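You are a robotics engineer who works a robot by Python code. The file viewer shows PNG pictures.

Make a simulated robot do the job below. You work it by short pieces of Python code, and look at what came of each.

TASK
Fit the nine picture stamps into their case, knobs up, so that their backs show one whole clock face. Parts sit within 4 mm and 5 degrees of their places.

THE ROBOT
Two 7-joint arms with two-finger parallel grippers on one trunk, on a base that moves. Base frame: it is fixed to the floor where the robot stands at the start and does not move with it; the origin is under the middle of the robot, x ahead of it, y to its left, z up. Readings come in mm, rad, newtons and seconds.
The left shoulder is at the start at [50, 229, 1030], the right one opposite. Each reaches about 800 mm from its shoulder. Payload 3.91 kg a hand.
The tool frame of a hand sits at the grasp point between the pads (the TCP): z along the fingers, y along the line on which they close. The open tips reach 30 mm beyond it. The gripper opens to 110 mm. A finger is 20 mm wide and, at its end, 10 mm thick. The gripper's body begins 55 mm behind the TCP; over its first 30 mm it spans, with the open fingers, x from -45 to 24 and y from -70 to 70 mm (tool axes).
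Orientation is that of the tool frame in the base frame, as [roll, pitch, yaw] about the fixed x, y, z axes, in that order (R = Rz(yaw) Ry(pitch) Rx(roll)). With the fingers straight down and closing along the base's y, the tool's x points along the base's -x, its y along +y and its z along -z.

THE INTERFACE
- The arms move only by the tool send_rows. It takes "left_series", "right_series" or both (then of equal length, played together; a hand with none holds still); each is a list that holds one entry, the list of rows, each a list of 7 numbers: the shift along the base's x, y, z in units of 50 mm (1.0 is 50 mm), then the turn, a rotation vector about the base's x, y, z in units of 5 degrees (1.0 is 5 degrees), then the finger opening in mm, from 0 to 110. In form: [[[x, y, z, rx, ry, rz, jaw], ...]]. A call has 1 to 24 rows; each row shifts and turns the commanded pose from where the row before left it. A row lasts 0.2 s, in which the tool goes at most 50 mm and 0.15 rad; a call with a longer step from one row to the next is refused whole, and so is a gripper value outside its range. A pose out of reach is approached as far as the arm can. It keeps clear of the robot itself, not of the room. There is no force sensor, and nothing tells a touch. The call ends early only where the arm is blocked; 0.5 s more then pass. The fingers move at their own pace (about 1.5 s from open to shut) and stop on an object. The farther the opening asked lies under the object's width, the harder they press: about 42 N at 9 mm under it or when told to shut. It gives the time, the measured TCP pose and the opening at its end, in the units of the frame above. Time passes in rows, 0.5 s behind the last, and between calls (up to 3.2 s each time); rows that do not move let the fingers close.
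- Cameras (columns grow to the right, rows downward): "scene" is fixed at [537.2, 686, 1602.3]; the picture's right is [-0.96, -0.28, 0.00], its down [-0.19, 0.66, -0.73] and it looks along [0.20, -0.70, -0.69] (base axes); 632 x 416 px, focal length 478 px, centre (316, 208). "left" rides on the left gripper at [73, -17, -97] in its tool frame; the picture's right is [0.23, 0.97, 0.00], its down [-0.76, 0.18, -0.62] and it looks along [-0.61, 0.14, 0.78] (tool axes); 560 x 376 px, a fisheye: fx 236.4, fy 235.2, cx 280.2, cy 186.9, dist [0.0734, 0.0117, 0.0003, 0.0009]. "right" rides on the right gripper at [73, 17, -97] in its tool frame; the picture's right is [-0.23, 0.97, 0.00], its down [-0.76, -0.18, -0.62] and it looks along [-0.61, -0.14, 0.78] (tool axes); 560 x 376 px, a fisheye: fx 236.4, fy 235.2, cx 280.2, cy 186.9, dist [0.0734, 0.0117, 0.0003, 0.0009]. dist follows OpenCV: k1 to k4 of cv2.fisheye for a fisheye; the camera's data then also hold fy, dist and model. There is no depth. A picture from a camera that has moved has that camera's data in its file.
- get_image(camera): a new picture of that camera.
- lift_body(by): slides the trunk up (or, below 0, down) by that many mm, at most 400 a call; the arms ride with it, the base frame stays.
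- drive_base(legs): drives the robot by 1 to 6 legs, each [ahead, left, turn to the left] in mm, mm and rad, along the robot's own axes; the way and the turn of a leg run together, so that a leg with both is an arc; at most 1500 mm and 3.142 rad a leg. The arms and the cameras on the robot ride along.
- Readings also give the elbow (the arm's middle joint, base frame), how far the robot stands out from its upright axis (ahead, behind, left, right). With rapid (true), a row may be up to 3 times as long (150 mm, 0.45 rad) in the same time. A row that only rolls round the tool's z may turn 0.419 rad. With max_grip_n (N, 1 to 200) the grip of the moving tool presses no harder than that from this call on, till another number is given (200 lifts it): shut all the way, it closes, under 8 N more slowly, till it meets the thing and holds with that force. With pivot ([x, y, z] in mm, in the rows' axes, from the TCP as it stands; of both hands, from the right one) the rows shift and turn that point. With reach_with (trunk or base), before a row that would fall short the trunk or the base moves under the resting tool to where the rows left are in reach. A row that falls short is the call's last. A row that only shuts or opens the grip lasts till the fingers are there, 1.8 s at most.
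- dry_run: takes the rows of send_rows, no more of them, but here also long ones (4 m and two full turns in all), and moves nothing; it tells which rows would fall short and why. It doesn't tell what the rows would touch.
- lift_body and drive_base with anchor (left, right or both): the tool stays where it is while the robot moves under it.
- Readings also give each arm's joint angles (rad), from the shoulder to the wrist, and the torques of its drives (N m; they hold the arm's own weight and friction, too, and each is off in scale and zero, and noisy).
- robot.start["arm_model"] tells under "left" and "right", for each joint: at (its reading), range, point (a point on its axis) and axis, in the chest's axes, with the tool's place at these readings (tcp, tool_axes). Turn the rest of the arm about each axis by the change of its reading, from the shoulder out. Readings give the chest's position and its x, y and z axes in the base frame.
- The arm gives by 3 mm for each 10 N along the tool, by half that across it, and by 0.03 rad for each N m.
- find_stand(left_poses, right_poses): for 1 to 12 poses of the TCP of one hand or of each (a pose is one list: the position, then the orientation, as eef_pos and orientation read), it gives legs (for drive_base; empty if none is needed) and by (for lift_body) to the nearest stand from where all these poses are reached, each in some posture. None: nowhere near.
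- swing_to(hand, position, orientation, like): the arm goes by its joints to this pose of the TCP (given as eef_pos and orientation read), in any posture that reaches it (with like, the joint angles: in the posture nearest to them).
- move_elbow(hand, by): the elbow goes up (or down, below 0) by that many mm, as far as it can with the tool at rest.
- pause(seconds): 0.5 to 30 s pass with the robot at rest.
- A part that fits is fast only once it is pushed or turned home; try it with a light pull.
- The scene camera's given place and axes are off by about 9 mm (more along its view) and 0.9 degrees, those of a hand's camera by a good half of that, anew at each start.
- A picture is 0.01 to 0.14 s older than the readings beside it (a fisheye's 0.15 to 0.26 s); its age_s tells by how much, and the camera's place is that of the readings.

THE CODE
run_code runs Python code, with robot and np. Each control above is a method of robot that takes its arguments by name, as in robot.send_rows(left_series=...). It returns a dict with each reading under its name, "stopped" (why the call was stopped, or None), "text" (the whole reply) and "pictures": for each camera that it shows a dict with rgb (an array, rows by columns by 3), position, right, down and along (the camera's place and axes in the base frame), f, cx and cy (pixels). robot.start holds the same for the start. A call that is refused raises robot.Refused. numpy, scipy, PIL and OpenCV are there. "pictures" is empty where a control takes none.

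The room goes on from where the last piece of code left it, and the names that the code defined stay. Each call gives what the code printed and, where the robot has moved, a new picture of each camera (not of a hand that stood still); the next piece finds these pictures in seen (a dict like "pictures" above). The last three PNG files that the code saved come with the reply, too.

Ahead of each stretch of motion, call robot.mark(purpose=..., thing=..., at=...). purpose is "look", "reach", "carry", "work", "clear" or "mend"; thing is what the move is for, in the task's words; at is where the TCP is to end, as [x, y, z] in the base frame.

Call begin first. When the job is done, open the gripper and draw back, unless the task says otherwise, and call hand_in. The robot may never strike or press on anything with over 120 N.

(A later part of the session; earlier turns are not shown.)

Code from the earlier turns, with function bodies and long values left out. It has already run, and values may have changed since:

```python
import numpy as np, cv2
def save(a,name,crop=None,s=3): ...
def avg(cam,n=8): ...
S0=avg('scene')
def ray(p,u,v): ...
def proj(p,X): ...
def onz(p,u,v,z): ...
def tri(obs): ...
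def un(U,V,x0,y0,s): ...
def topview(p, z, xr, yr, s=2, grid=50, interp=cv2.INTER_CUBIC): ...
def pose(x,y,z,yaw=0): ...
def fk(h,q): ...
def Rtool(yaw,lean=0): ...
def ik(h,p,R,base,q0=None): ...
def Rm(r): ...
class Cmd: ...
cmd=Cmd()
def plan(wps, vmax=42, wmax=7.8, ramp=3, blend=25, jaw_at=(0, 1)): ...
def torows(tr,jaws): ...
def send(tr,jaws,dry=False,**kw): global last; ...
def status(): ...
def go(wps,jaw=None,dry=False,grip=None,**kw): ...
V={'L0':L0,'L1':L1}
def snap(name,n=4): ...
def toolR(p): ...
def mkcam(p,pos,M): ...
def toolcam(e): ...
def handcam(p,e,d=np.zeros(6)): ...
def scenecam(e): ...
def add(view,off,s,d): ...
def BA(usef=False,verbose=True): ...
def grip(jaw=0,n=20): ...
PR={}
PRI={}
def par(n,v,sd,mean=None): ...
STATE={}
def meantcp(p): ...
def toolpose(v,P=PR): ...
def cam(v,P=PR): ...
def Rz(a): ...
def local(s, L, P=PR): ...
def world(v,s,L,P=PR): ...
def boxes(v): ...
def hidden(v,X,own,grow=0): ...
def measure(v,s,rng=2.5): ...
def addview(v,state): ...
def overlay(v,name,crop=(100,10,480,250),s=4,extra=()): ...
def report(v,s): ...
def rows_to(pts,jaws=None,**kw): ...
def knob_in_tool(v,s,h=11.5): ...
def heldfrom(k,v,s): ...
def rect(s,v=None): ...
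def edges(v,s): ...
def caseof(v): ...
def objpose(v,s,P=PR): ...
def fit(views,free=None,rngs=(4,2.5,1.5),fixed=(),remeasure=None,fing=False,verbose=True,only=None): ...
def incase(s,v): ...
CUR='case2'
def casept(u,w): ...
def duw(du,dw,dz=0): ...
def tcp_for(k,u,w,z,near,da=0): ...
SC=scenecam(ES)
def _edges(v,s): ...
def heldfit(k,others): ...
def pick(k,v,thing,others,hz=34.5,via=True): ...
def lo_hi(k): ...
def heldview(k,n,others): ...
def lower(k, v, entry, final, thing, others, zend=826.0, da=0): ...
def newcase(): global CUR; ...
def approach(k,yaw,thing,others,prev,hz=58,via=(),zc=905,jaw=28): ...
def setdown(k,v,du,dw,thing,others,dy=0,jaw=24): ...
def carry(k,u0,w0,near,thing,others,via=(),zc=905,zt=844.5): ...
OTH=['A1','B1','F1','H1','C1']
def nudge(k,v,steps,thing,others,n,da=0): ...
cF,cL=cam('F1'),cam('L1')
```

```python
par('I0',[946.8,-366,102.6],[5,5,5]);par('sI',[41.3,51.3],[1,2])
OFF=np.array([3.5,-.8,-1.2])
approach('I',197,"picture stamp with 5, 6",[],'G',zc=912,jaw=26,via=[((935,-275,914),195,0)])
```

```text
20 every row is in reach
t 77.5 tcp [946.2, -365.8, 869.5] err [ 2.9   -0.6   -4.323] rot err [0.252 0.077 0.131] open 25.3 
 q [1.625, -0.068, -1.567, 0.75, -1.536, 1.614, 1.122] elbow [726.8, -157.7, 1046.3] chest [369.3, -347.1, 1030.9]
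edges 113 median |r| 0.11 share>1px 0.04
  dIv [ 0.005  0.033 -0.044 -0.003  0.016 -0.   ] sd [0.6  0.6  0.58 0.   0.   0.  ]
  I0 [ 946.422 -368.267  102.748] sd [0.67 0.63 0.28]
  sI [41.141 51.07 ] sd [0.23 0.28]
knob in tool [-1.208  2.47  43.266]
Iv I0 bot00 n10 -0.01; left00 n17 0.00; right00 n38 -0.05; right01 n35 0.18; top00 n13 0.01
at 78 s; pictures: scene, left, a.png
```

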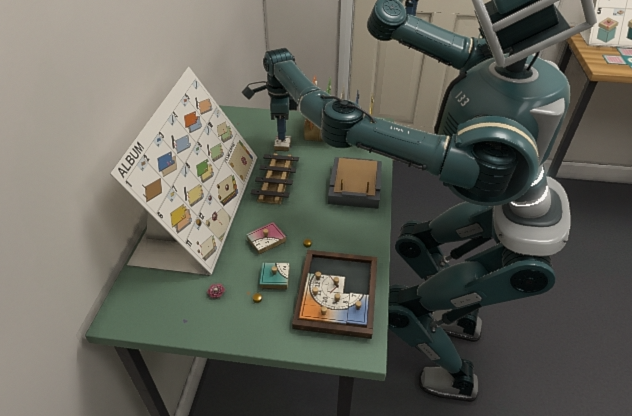

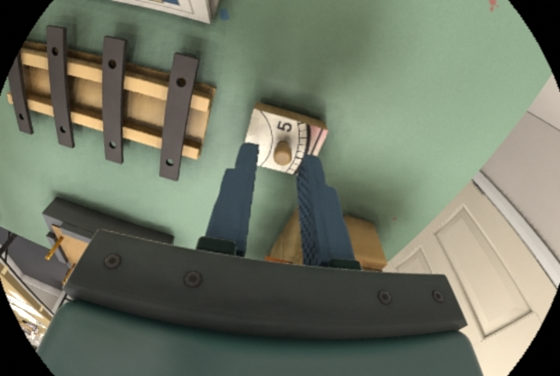

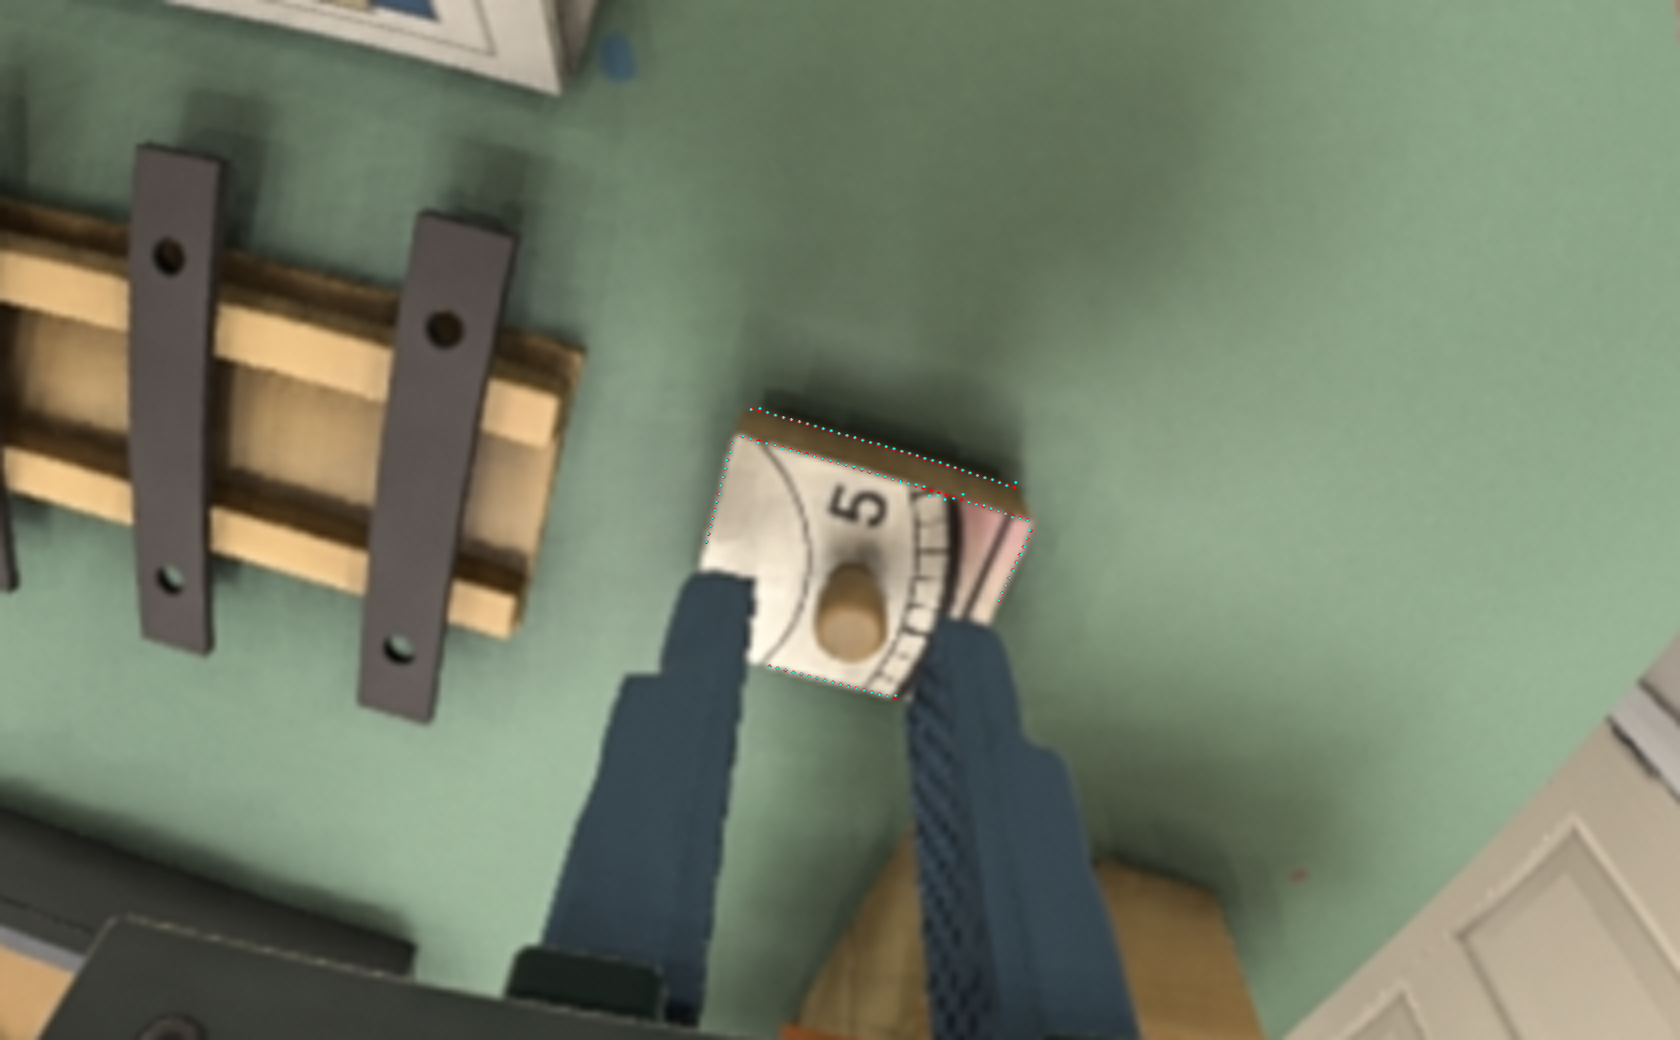

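```python
def heldfit(k,others):
    n=k+'g';addview(n,others+[k+'h']);heldfrom(k,n,k+'0')
    if others:fit([n],free=['d'+n],only=others,rngs=(5,3,2,1.5),verbose=False)
    heldfrom(k,n,k+'0');print('before',PR[k+'h'],'true-cmd',toolpose(n)[0]-cmd.p);PR[k+'h'][1]=0;PRI[k+'h'][1][2]=.4 if others else 1;PRI[k+'h'][1][4:]=.5
    fit([n],free=[k+'h'],rngs=(4,3,2,1.5));report(n,k+'h');overlay(n,'a.png',(180,70,380,230),7)
par('sI',[41.35,51.35],[.15,.15]);fit(['Iv'],free=['dIv','I0'],rngs=(2,1.5))
pick('I','Iv',"picture stamp with 5, 6",[])
```

```text
edges 113 median |r| 0.122 share>1px 0.04
  dIv [ 0.009  0.035  0.457 -0.01   0.023 -0.   ] sd [0.6  0.6  0.32 0.   0.   0.  ]
  I0 [ 946.174 -368.433  102.76 ] sd [0.62 0.62 0.28]
true-cmd [ 3.623 -0.537 -3.922] move [ -0.749  -2.696 -20.778]
t 79.7 tcp [945.1, -368.3, 849.2] err [ 2.549 -0.404 -3.845] rot err [0.252 0.077 0.131] open 10.6 
 q [1.593, -0.077, -1.581, 0.745, -1.548, 1.585, 1.124] elbow [728.3, -164.1, 1033.0] chest [369.2, -347.1, 1030.9]
before [ -0.411  -0.12  -34.922 -94.372   0.      0.   ] true-cmd [ 3.313 -0.926 -3.501]
edges 126 median |r| 0.122 share>1px 0.02
  Ih [  0.025  -0.096 -35.24  -94.31    0.076   0.205] sd [0.15 0.06 0.32 0.24 0.44 0.36]
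Ig Ih bot00 n14 -0.05; left00 n2 0.37; right00 n43 -0.05; right01 n39 0.15; top00 n28 -0.03
at 80 s; pictures: scene, left, a.png
```

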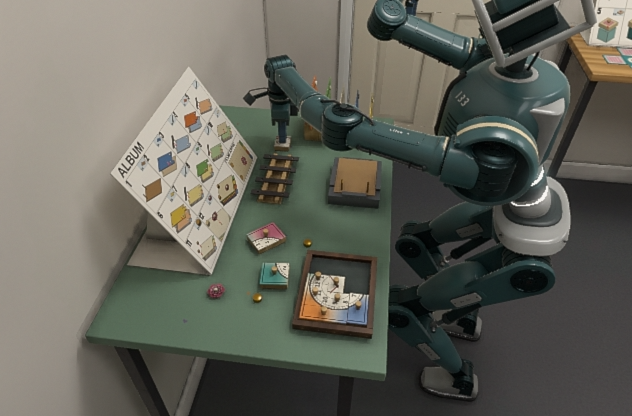

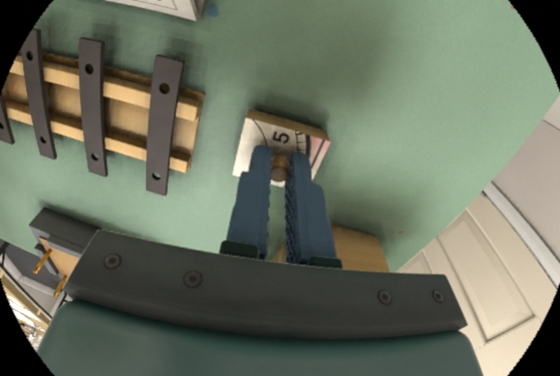

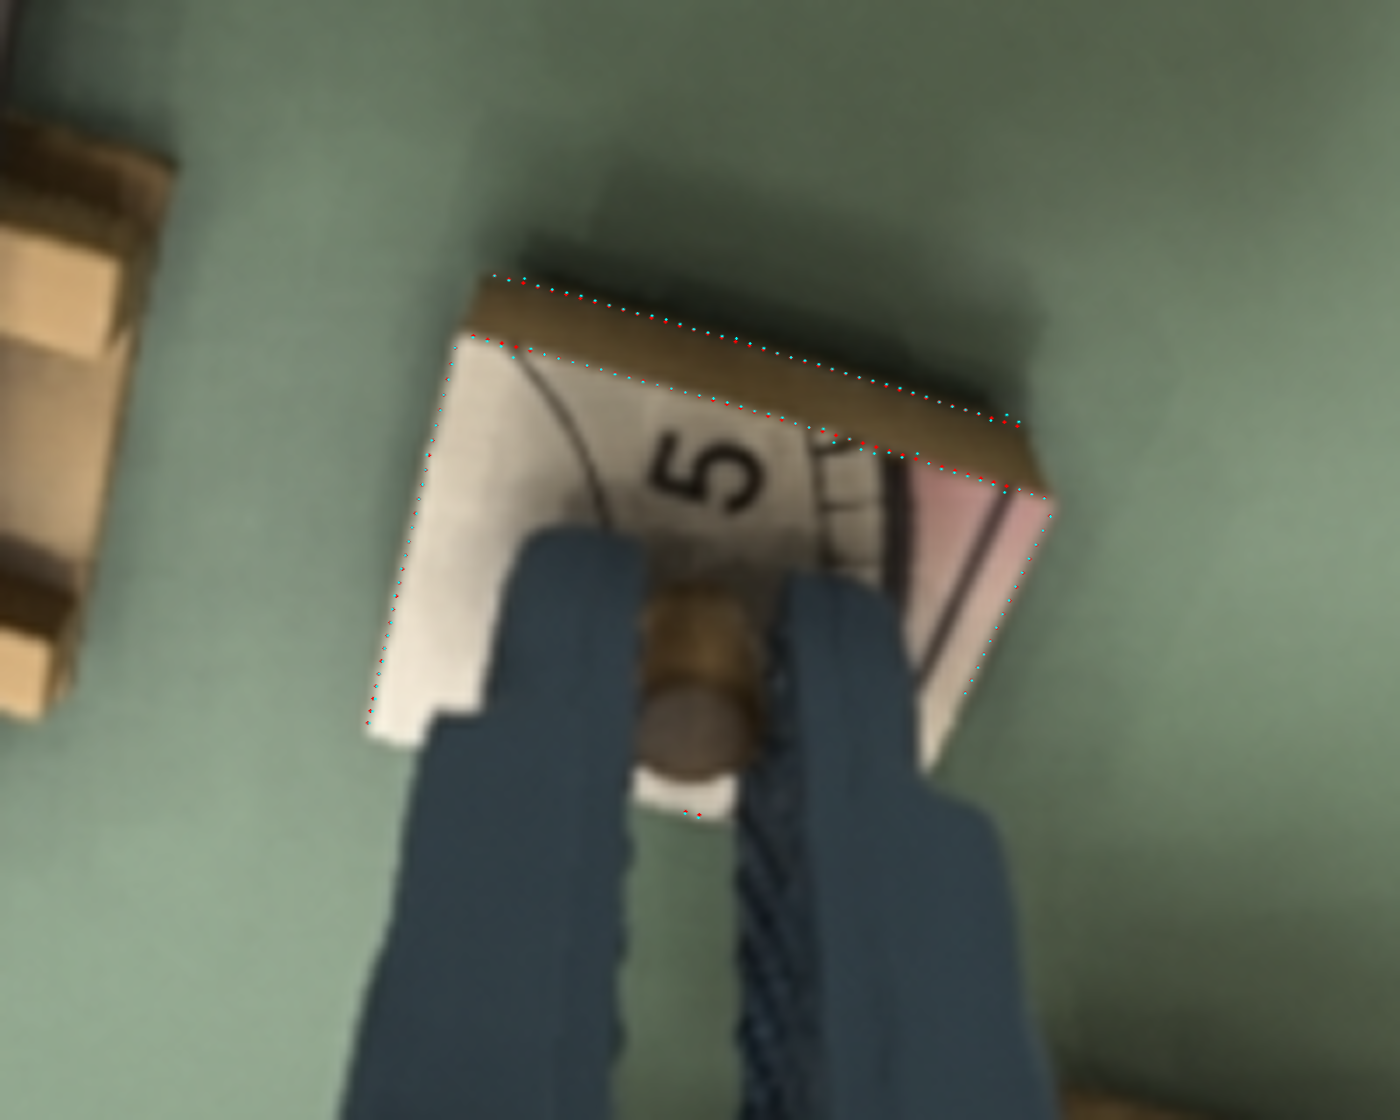

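```python
OFF=np.array([4.0,-.3,-1.2]);OTH=['A1','B1','F1','H1','C1','G1']
carry('I',76,81.0,103,"picture stamp with 5, 6",OTH+['D0'],zc=916,zt=838.5,via=[((932,-280,916),192,0)])
```

```text
[618.463  76.289 874.94 ] 102.76609910598006
22 every row is in reach
t 84.5 tcp [620.9, 77.0, 872.6] err [ 2.437  0.711 -2.34 ] rot err [-0.011 -0.213 -0.287] open 10.7 
 q [1.602, 1.895, -1.459, 2.318, -1.484, 1.677, -0.923] elbow [343.2, 183.4, 1028.4] chest [368.5, -347.4, 1028.6]
edges 617 median |r| 0.253 share>1px 0.03
  dIa [-0.106 -1.132  3.016 -0.022  0.033  0.075] sd [0.08 0.09 0.1  0.   0.   0.  ]
true-cmd [ 3.175 -0.993  0.542] 
held u 76.6..118.0  w 81.8..133.2  ang -0.21  z 840.2
Ia case6 bot00 n26 -0.20; bot01 n6 -1.15; bot10 n46 -0.03; left10 n23 0.15; right10 n35 -0.32; top00 n26 0.07; top01 n26 -0.40; top10 n85 -0.07
Ia Ih bot00 n14 0.04; left00 n2 0.15; right00 n43 0.18; right01 n39 0.22; top00 n25 0.13
Ia A1 top00 n27 -0.32
Ia B1 left00 n22 0.05; top00 n11 0.44
Ia F1 right00 n30 -0.28; right01 n29 -0.23; top00 n12 -0.26
Ia C1 bot00 n24 0.33; right00 n22 0.67; right01 n21 0.70
Ia G1 bot00 n8 0.80
at 84 s; pictures: scene, left, a.png
```

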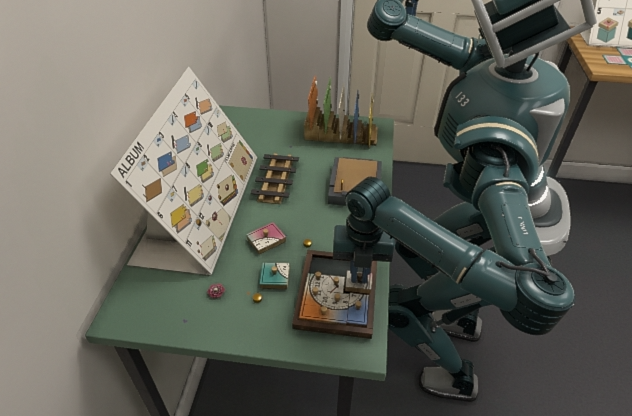

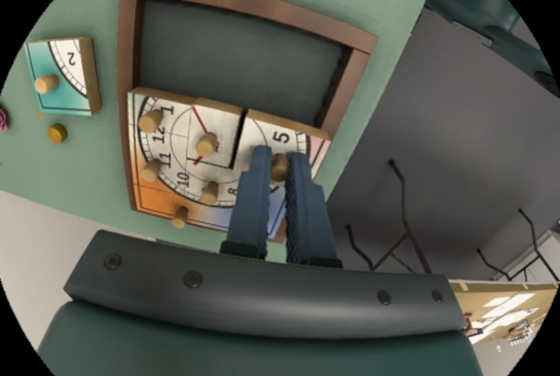

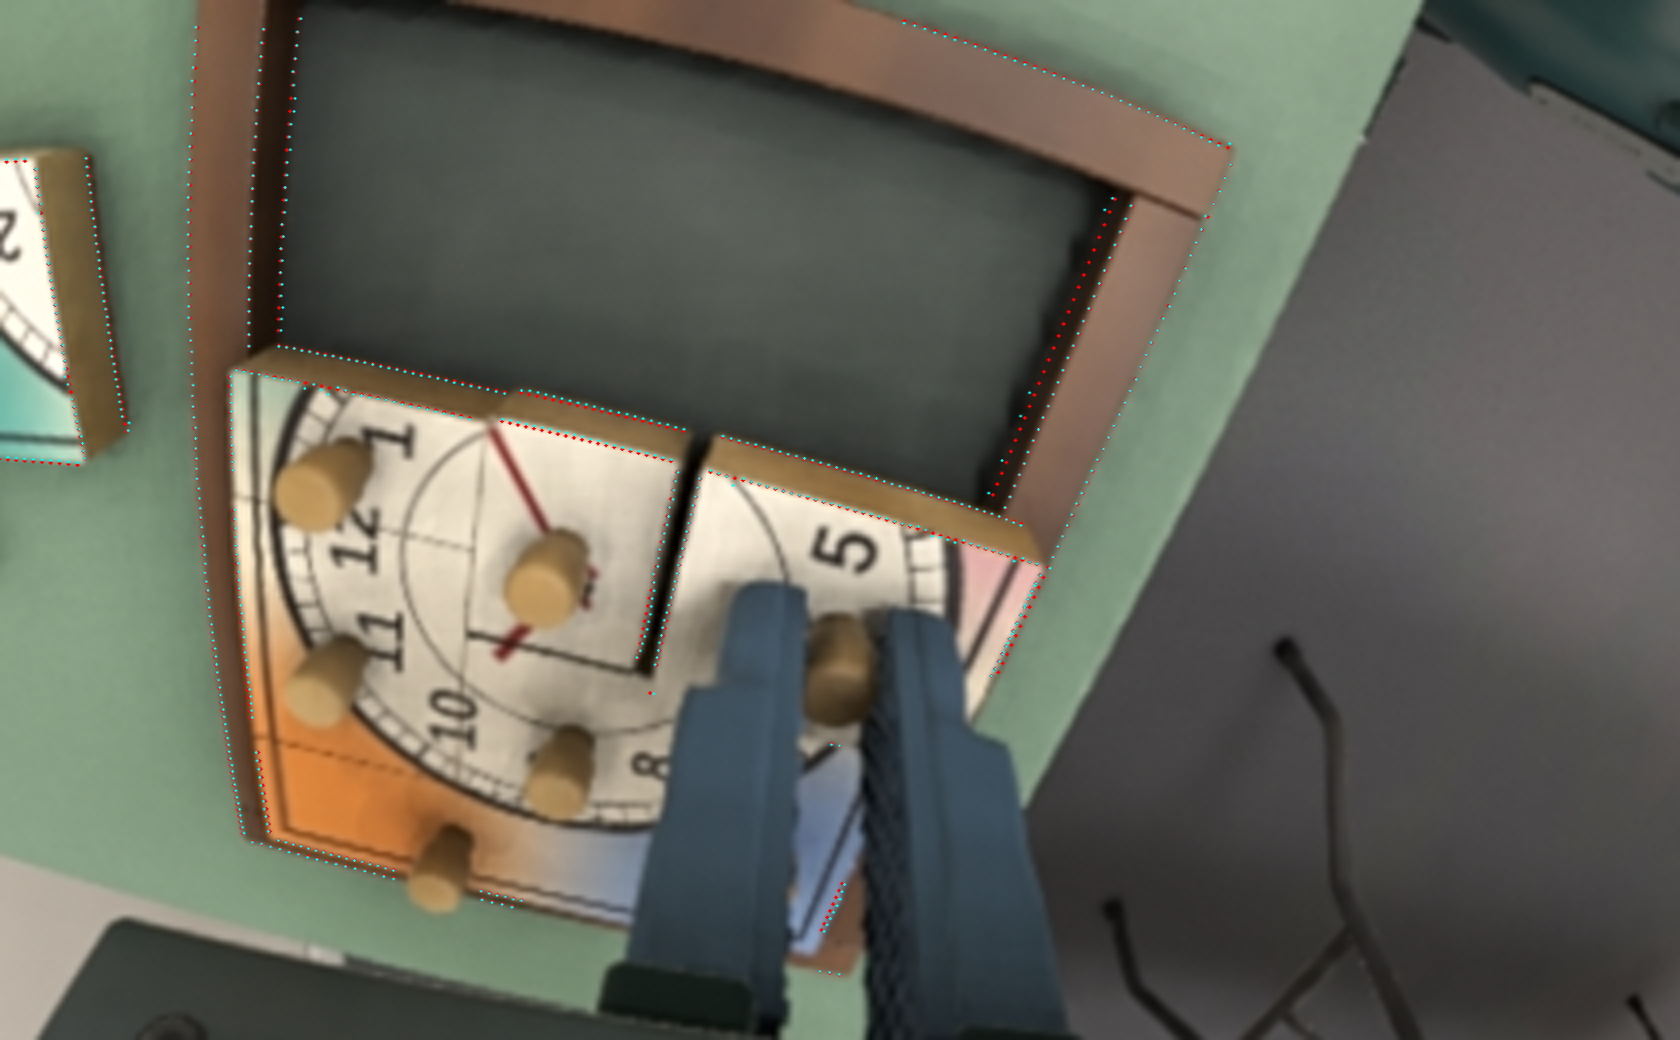

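```python
for k in 'ABFHCG':par(k+'1',PR[k+'1'],[.7,.7,.7])
fit(['Gr','Ia'],free=['dGr','dIa',CUR]+OTH,rngs=(2,1.5,1.5))
for k in 'BAFHCG':print(k,rect(k+'1','Ia'))
print('held',rect('Ih','Ia'),toolpose('Ia')[0]-cmd.p);[report('Ia',s) for s in STATE['Ia']];
```

```text
edges 1386 median |r| 0.111 share>1px 0.02
  dGr [-0.258  0.288 -0.248  0.186 -0.108  0.002] sd [0.17 0.24 0.11 0.   0.   0.  ]
  dIa [-0.372 -0.537  2.889 -0.    -0.027 -0.009] sd [0.18 0.22 0.1  0.   0.   0.  ]
  case6 [661.266  93.826   8.483] sd [0.12 0.18 0.08]
  A1 [59.898 23.098 -0.281] sd [0.7  0.12 0.37]
  B1 [16.272 45.847  0.121] sd [0.08 0.2  0.13]
  F1 [98.929 23.544 -0.359] sd [0.1  0.14 0.26]
  H1 [50.663 68.476  0.044] sd [0.22 0.7  0.65]
  C1 [91.066 61.959 -0.267] sd [0.09 0.08 0.22]
  G1 [ 37.685 110.841   0.401] sd [0.11 0.22 0.44]
B u 0.5..32.0  w 0.2..91.5  ang 0.12  z 823.9
A u 32.2..87.6  w 0.4..45.8  ang -0.28  z 823.9
F u 87.3..110.6  w 0.8..46.3  ang -0.36  z 823.9
H u 32.0..69.3  w 45.8..91.2  ang 0.04  z 823.9
C u 70.4..111.8  w 46.2..77.7  ang -0.27  z 823.9
G u 3.0..72.3  w 92.2..129.5  ang 0.40  z 823.9
held u 76.7..118.1  w 81.9..133.2  ang -0.32  z 840.1 [ 2.908 -0.397  0.416]
Ia case6 bot00 n26 -0.09; bot01 n5 -1.12; bot10 n46 -0.00; left10 n23 -0.06; right10 n36 -0.14; top00 n26 -0.07; top01 n26 -0.43; top10 n84 -0.01
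Ia Ih bot00 n14 0.04; left00 n2 0.15; right00 n43 0.18; right01 n39 0.22; top00 n24 0.14
Ia A1 top00 n27 0.00
Ia B1 left00 n22 0.06; top00 n11 0.04
Ia F1 right00 n30 0.03; right01 n28 0.09; top00 n13 0.00
Traceback (most recent call last):
  File "code63", line 5, in <module>
    print('held',rect('Ih','Ia'),toolpose('Ia')[0]-cmd.p);[report('Ia',s) for s in STATE['Ia']];
                                                           ~~~~~~^^^^^^^^
  File "code20", line 7, in report
    L,uv,N,g=MEAS[v,s];r=((uv-proj(cam(v),world(v,s,L)))*N).sum(1)
    ^^^^^^^^
TypeError: cannot unpack non-iterable NoneType object
at 84 s; pictures: none, as the robot has not moved
```

```python
nudge('I','Ia',[(75.5,80.3,837),(74,77.8,835.5)],"picture stamp with 5, 6",OTH+['D0'],'Ib')
```

```text
t 85.3 tcp [625.4, 80.9, 869.0] err [ 3.323  1.319 -1.324] rot err [-0.022 -0.158  0.02 ] open 10.7 
 q [1.592, 1.89, -1.471, 2.299, -1.497, 1.66, -0.927] elbow [343.9, 182.3, 1029.0] chest [368.4, -347.4, 1028.6]
edges 595 median |r| 0.094 share>1px 0.02
  dIb [-0.247 -0.571  0.6   -0.008  0.002 -0.048] sd [0.08 0.07 0.08 0.   0.   0.  ]
true-cmd [ 3.107  0.189 -1.799] 
held u 73.5..114.8  w 77.6..128.9  ang 0.27  z 833.3
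Ib case6 bot00 n28 -0.08; bot01 n5 -0.22; bot10 n47 0.06; left10 n22 0.06; right10 n33 -0.05; top00 n26 -0.03; top01 n25 -0.61; top10 n87 -0.02
Ib Ih bot00 n14 0.29; left00 n2 1.11; right00 n41 0.16; right01 n39 0.18
Ib A1 top00 n28 0.01
Ib B1 left00 n22 0.04; top00 n11 0.03
Ib F1 right00 n32 -0.00; right01 n30 0.07; top00 n14 0.03
Ib C1 right00 n22 0.04; right01 n23 0.16
Ib G1 bot00 n4 0.08; left00 n1 0.16
at 85 s; pictures: scene, left, a.png
```

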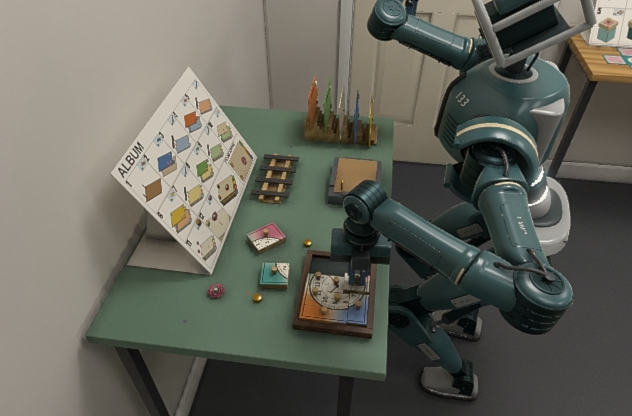

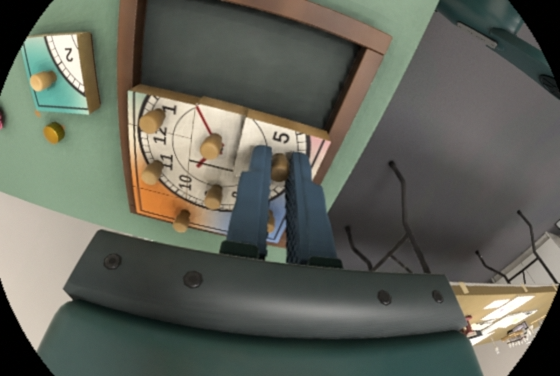

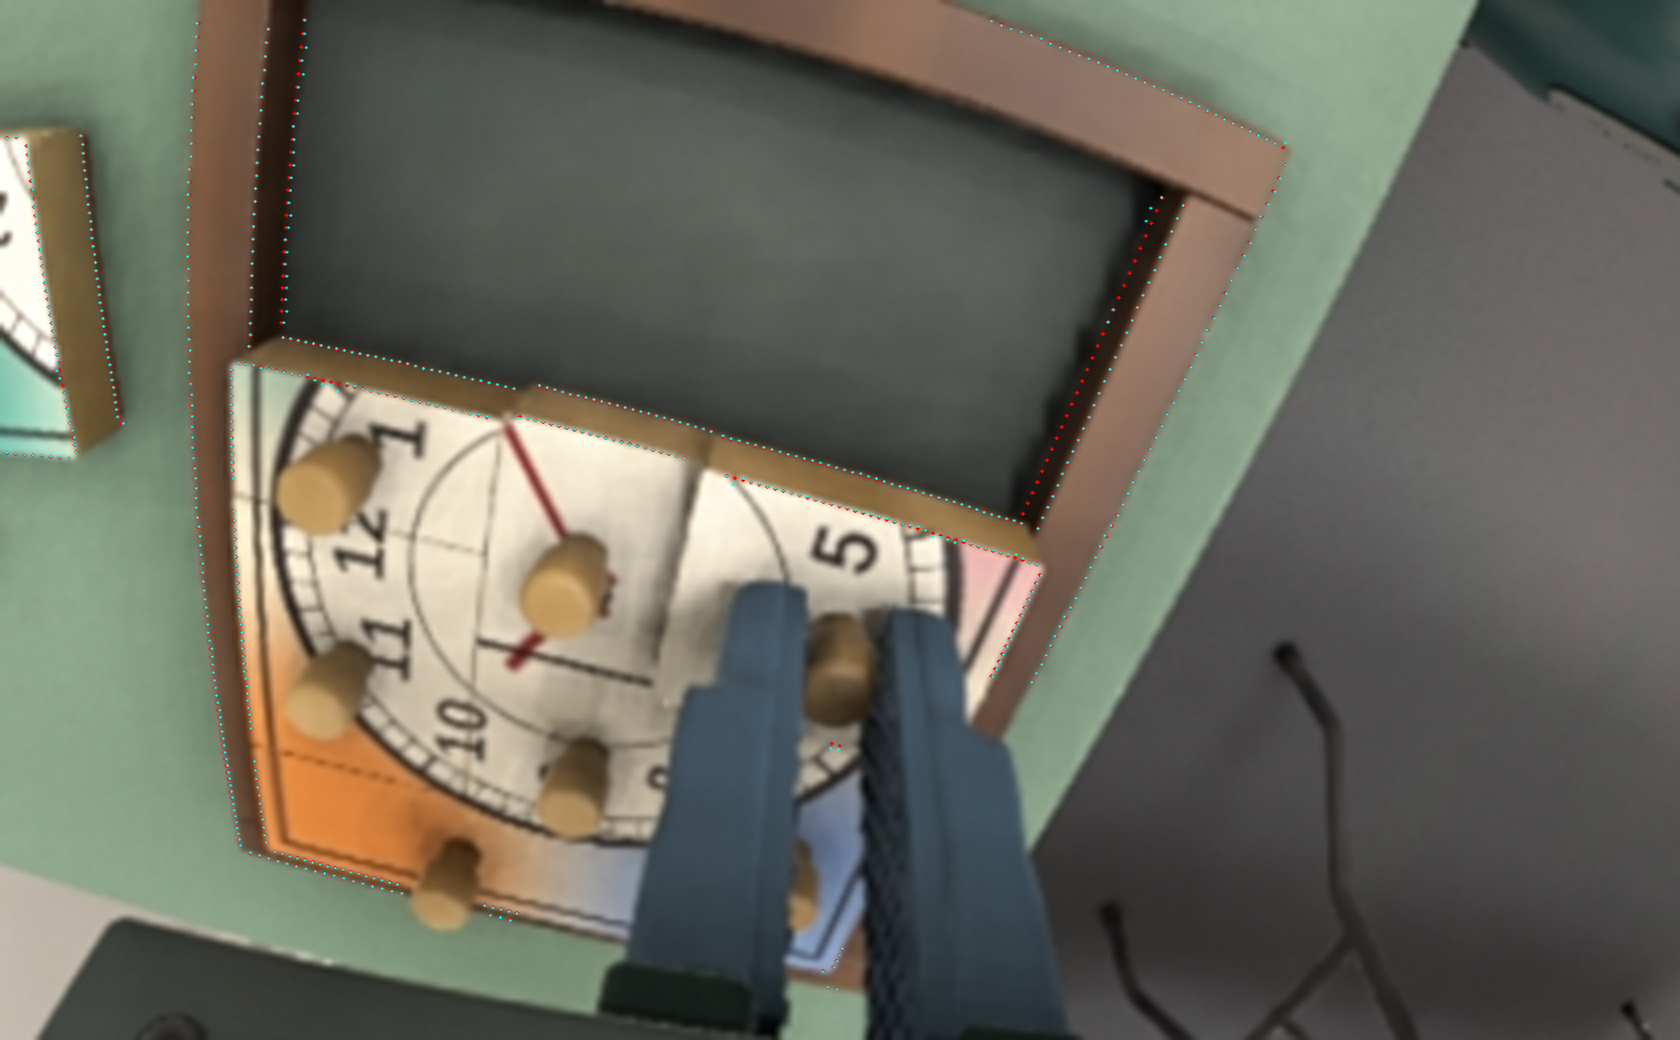

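```python
nudge('I','Ib',[(73.3,78.3,831),(72.8,78.4,828),(71.3,78.4,826.8),(70.0,78.4,826.8)],"picture stamp with 5, 6",['A1','B1','F1','H1','C1','D0'],'Ic')
```

```text
t 86.4 tcp [622.6, 82.7, 861.2] err [ 1.854 -0.173 -2.639] rot err [-0.023 -0.158  0.289] open 10.6 
 q [1.578, 1.906, -1.489, 2.3, -1.513, 1.635, -0.944] elbow [340.8, 180.7, 1030.1] chest [368.5, -347.4, 1028.6]
edges 589 median |r| 0.1 share>1px 0.02
  dIc [ 1.079 -0.48   0.288 -0.029 -0.003 -0.114] sd [0.08 0.06 0.08 0.   0.   0.  ]
true-cmd [ 2.863 -1.462 -2.626] 
held u 71.6..113.0  w 78.9..130.2  ang 0.20  z 826.0
Ic case6 bot00 n34 -0.05; bot01 n1 -0.12; bot10 n49 0.05; left00 n1 1.76; left01 n1 1.48; left10 n17 0.18; right10 n29 -0.06; top00 n26 -0.03; top01 n24 -0.48; top10 n89 -0.04
Ic Ih bot00 n14 0.29; left00 n1 0.00; right00 n42 0.13; right01 n39 0.11
Ic A1 top00 n29 -0.01
Ic B1 left00 n23 0.04; top00 n11 0.02
Ic F1 right00 n34 -0.04; right01 n31 0.08; top00 n14 0.04
Ic C1 right00 n25 0.06; right01 n24 0.14
at 86 s; pictures: scene, left, a.png
```

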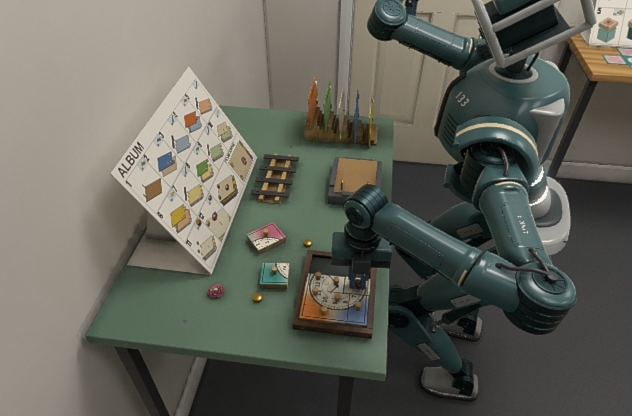

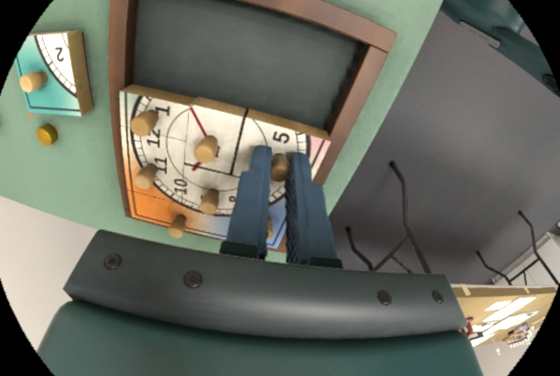

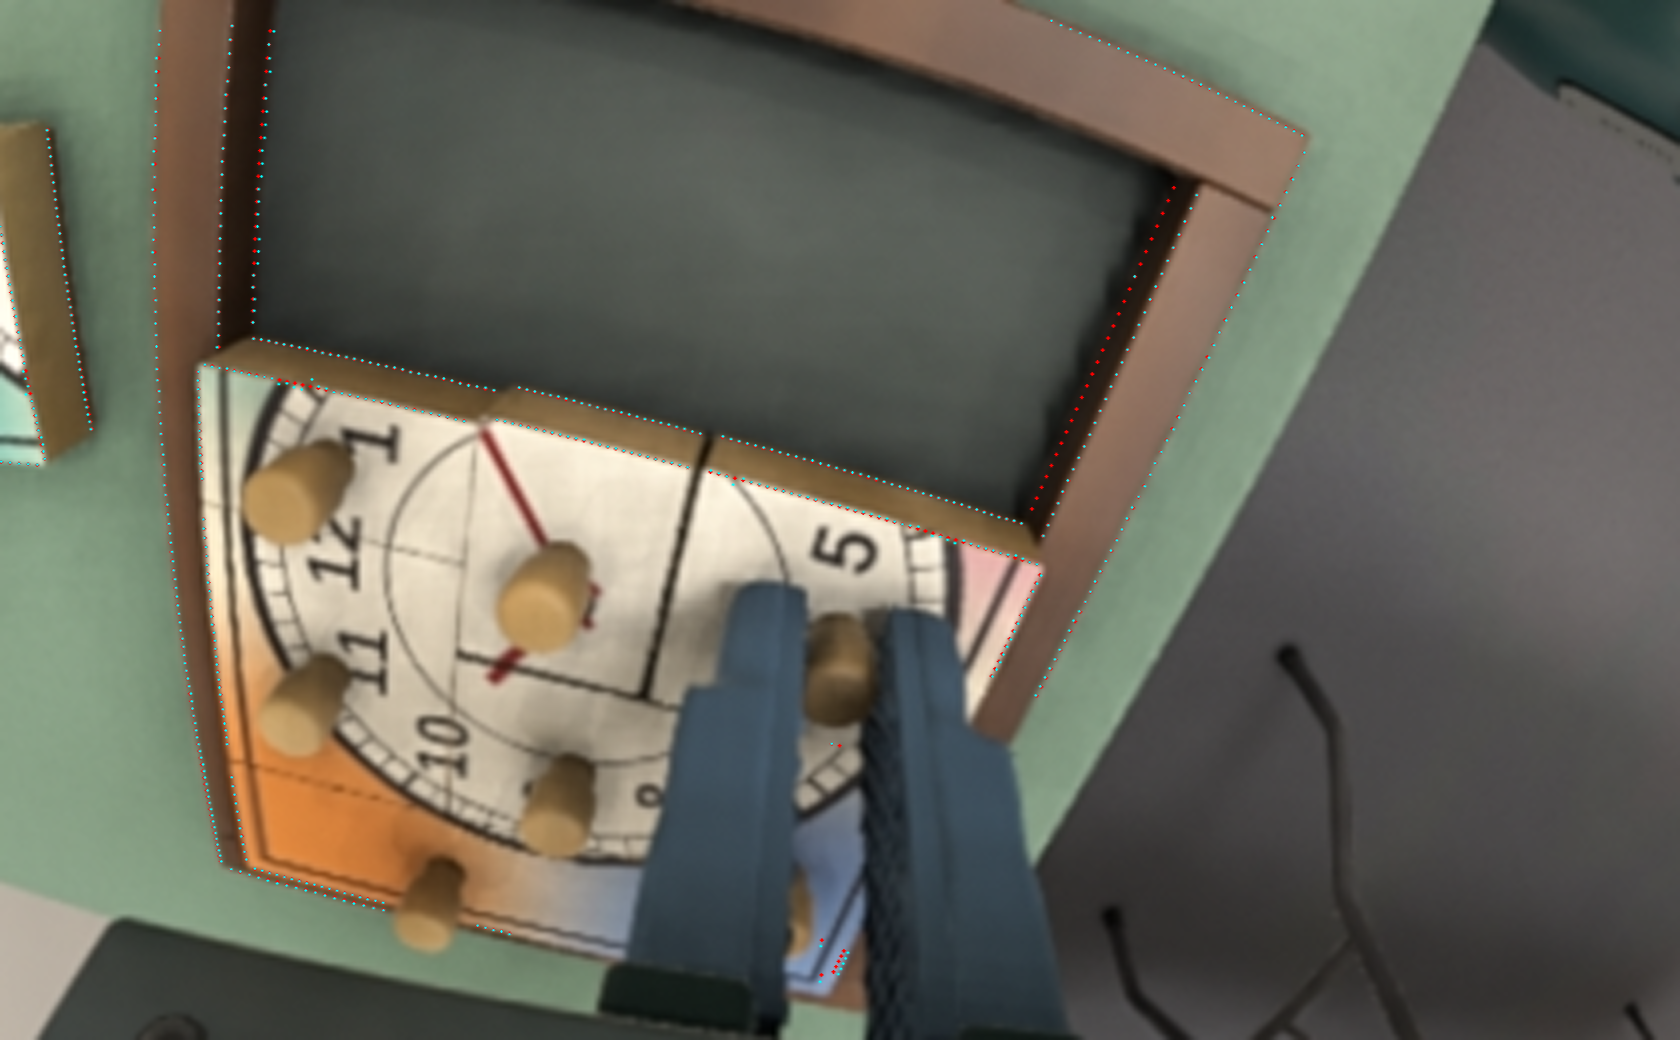

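```python
par('G1',[35.6,110.8,.2],[1,1,1])
setdown('I','Ic',-1.7,-.2,"picture stamp with 5, 6",['A1','B1','F1','H1','C1','G1','D0'],dy=-.15)
```

```text
t 87.3 tcp [623.3, 84.7, 859.4] err [ 2.607  0.116 -2.155] rot err [-0.11  -0.294 -0.077] open 23.8 
 q [1.573, 1.908, -1.494, 2.293, -1.518, 1.625, -0.962] elbow [340.8, 180.7, 1030.1] chest [368.4, -347.5, 1028.6]
edges 695 median |r| 0.087 share>1px 0.02
  dIr [-0.772  0.308 -0.544 -0.092  0.156  0.033] sd [0.18 0.27 0.09 0.   0.   0.  ]
  case7 [661.283  93.659   8.632] sd [0.11 0.22 0.09]
  I1 [ 90.489 104.878   0.153] sd [0.08 0.15 0.22]
true-cmd [ 2.58  -0.113 -2.564] 
 I u 69.8..111.2  w 79.2..130.6  ang 0.15  z 823.9
Ir I1 bot00 n9 0.02; right00 n41 -0.01; right01 n40 -0.01
at 87 s; pictures: scene, left, a.png
```

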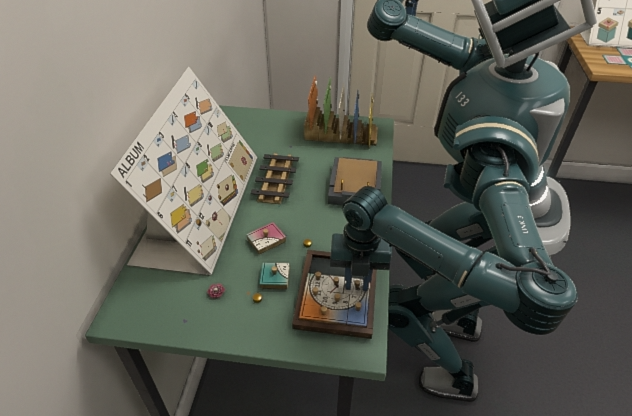

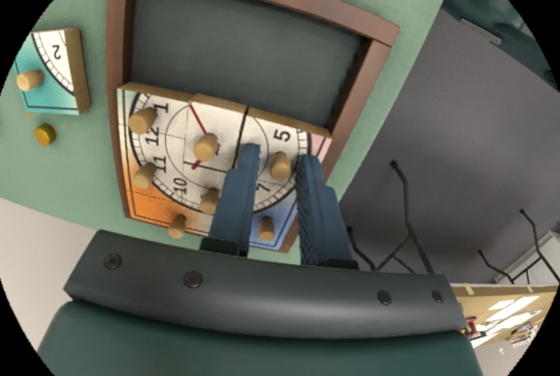

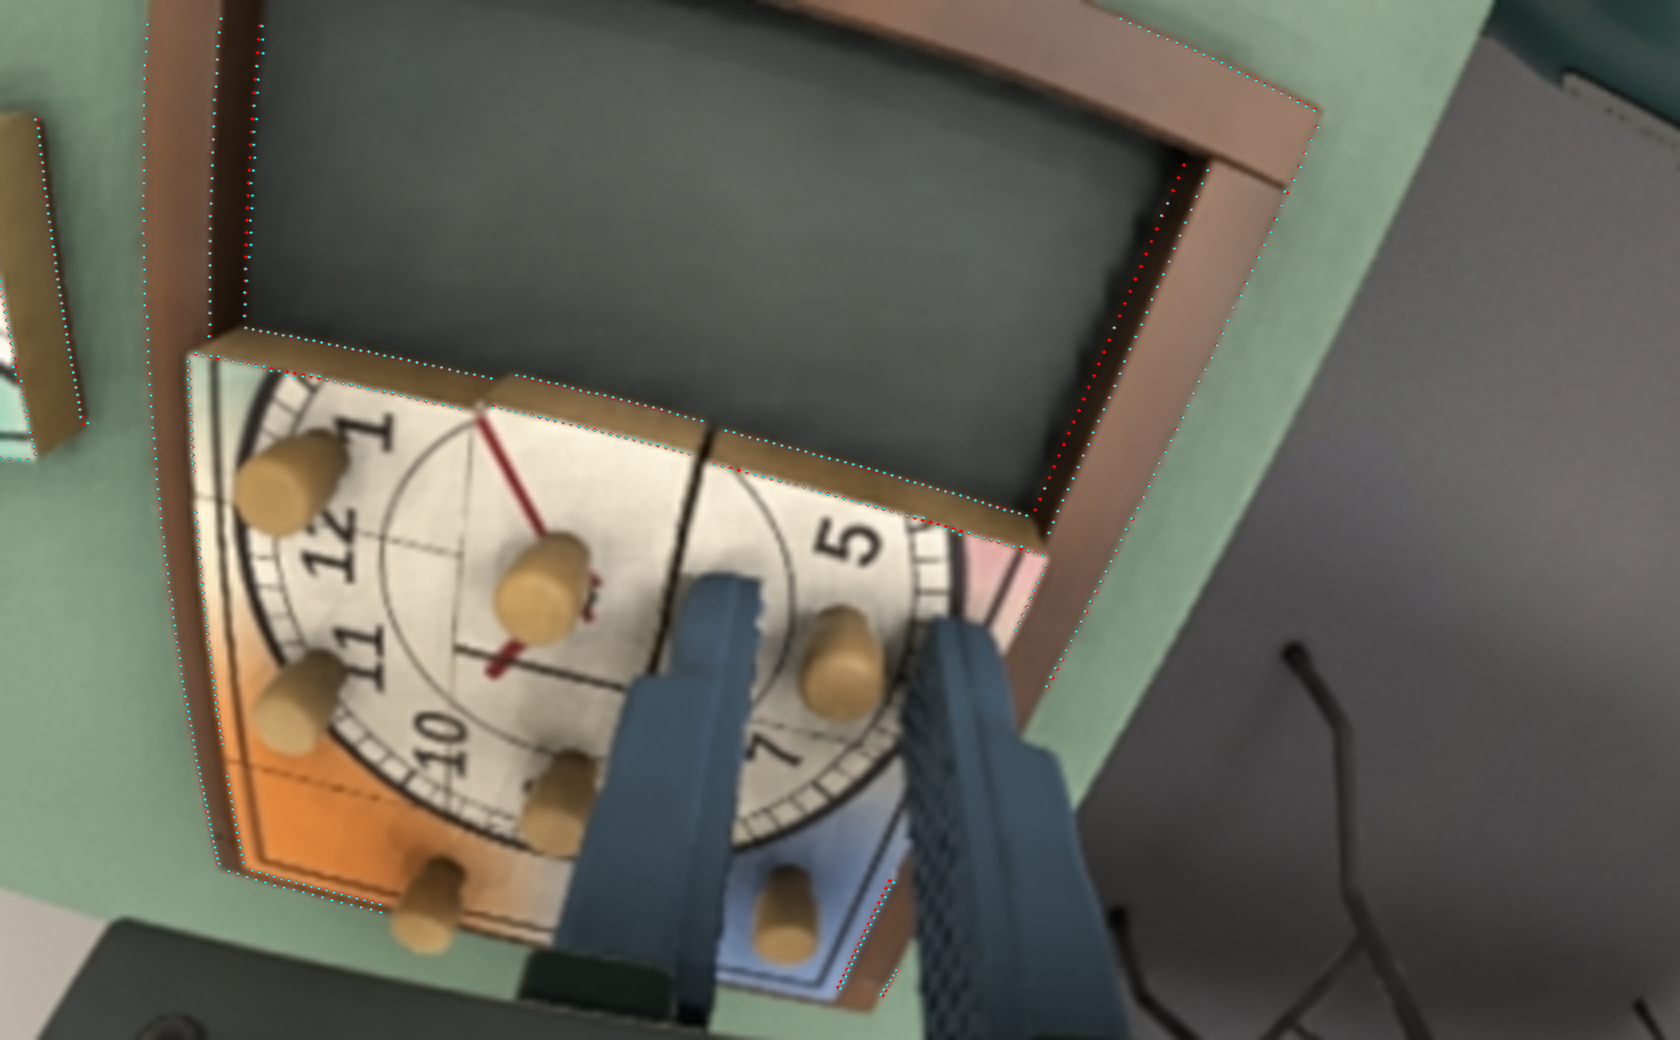

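```python
OFF=np.array([3.5,-.6,-1.5]);OTH=['A1','B1','F1','H1','C1','G1','I1']
approach('D',145,"teal picture stamp with 2",[CUR,'E0']+OTH,'I',zc=903,jaw=26)
```

```text
10 every row is in reach
t 89.8 tcp [798.2, 93.1, 871.4] err [ 2.498  0.104 -2.723] rot err [ 0.07  -0.259 -0.007] open 25.7 
 q [1.592, 1.346, -1.501, 1.7, -1.559, 1.658, -0.253] elbow [507.3, 181.2, 1035.2] chest [369.9, -346.9, 1031.5]
edges 408 median |r| 0.103 share>1px 0.01
  dDv [-0.368  0.665  0.983  0.195  0.132  0.088] sd [0.11 0.12 0.16 0.   0.   0.  ]
  D0 [799.175  92.64  104.932] sd [0.1  0.13 0.15]
  sD [57.28  57.396] sd [0.16 0.17]
knob in tool [ 1.395  0.406 46.502]
Dv D0 bot00 n39 0.01; left00 n19 -0.03; right00 n41 -0.06; right01 n26 0.46; top00 n20 -0.03
at 90 s; pictures: scene, left, a.png
```

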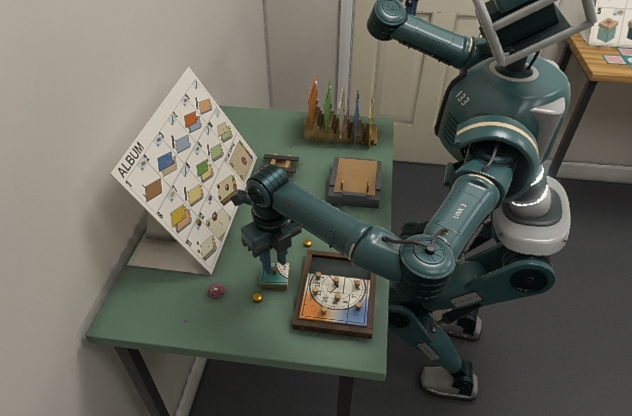

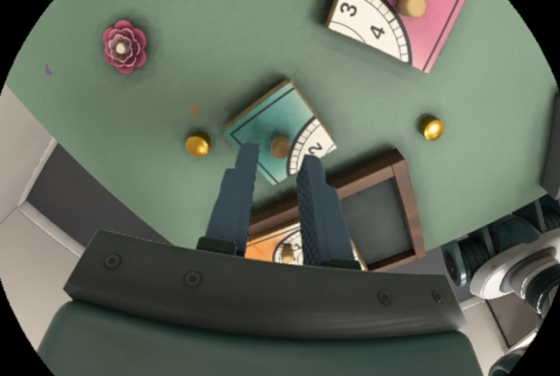

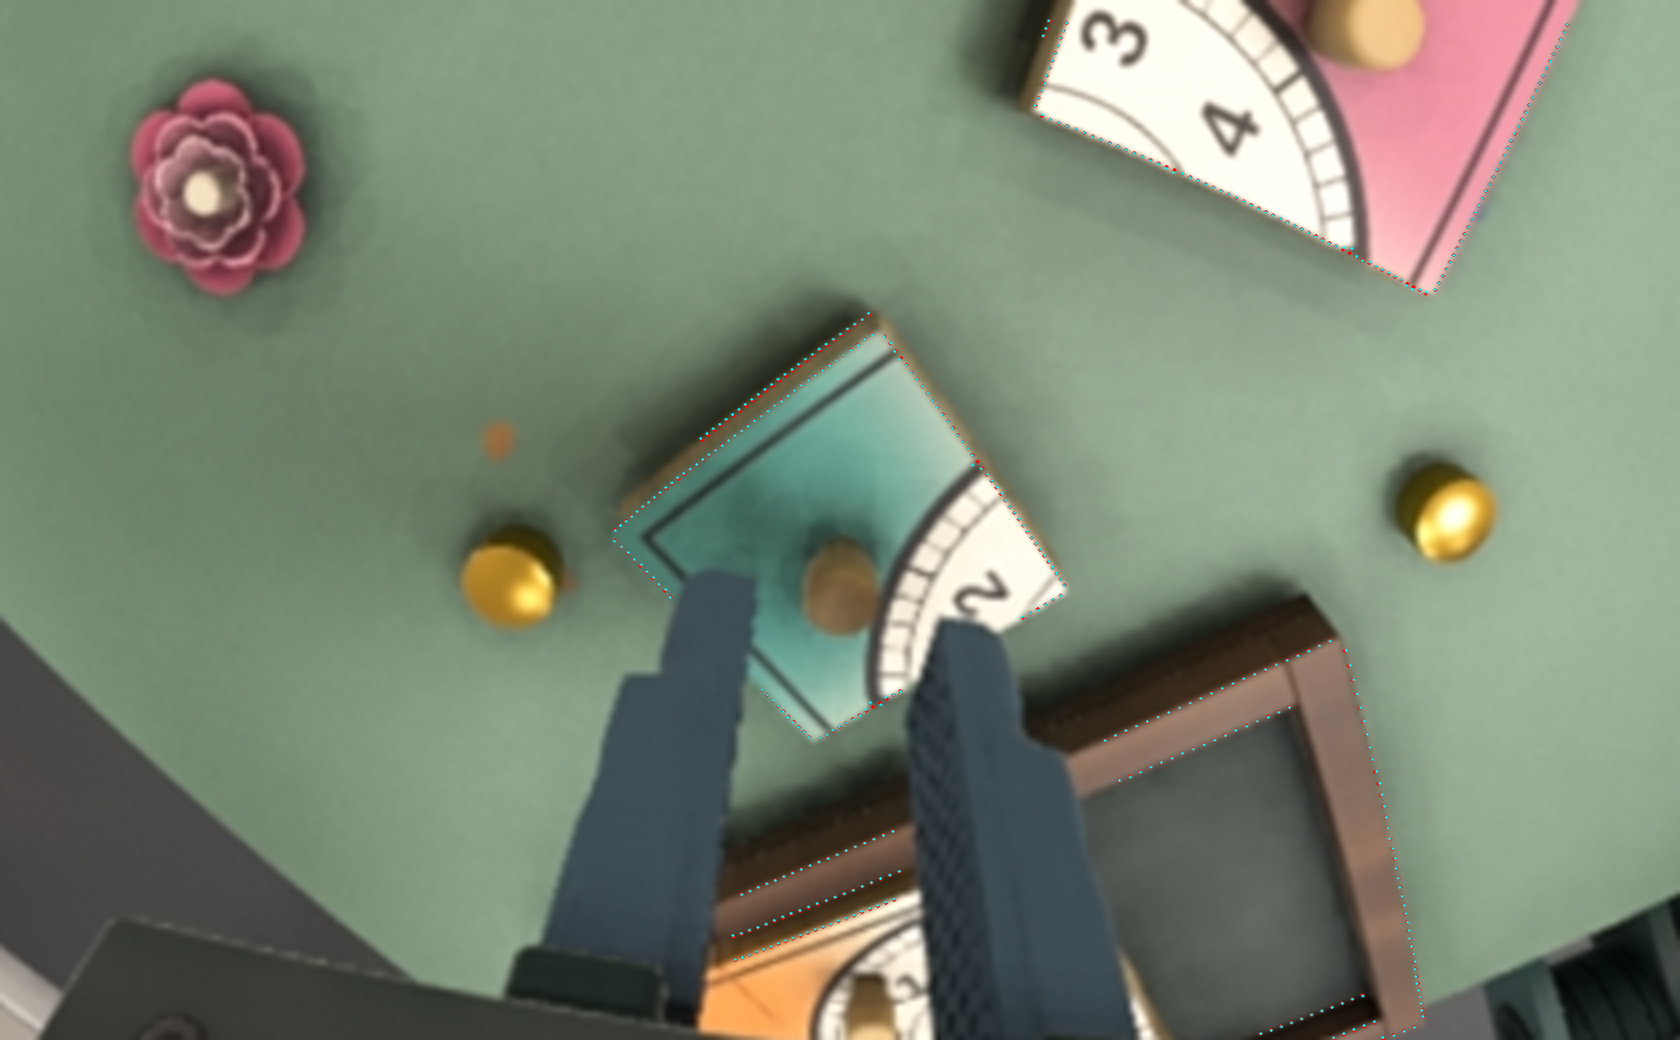

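```python
pick('D','Dv',"teal picture stamp with 2",[CUR,'E0']+OTH)
```

```text
true-cmd [ 2.459  0.56  -1.496] move [  1.014  -0.916 -23.504]
t 91.8 tcp [798.6, 92.1, 847.6] err [ 1.884  0.02  -3.018] rot err [ 0.07  -0.259 -0.007] open 10.6 
 q [1.546, 1.346, -1.518, 1.705, -1.576, 1.597, -0.248] elbow [509.8, 179.4, 1030.3] chest [370.0, -346.8, 1031.5]
before [  0.738  -0.602 -34.146 -40.047   0.      0.   ] true-cmd [ 2.587 -0.465 -1.852]
edges 369 median |r| 0.108 share>1px 0.01
  Dh [  0.627  -0.087 -34.09  -39.955   0.121   0.366] sd [0.11 0.06 0.27 0.15 0.3  0.36]
Dg Dh bot00 n43 -0.01; left00 n10 0.24; right00 n46 -0.06; right01 n43 0.22; top00 n11 -0.29
at 92 s; pictures: scene, left, a.png
```

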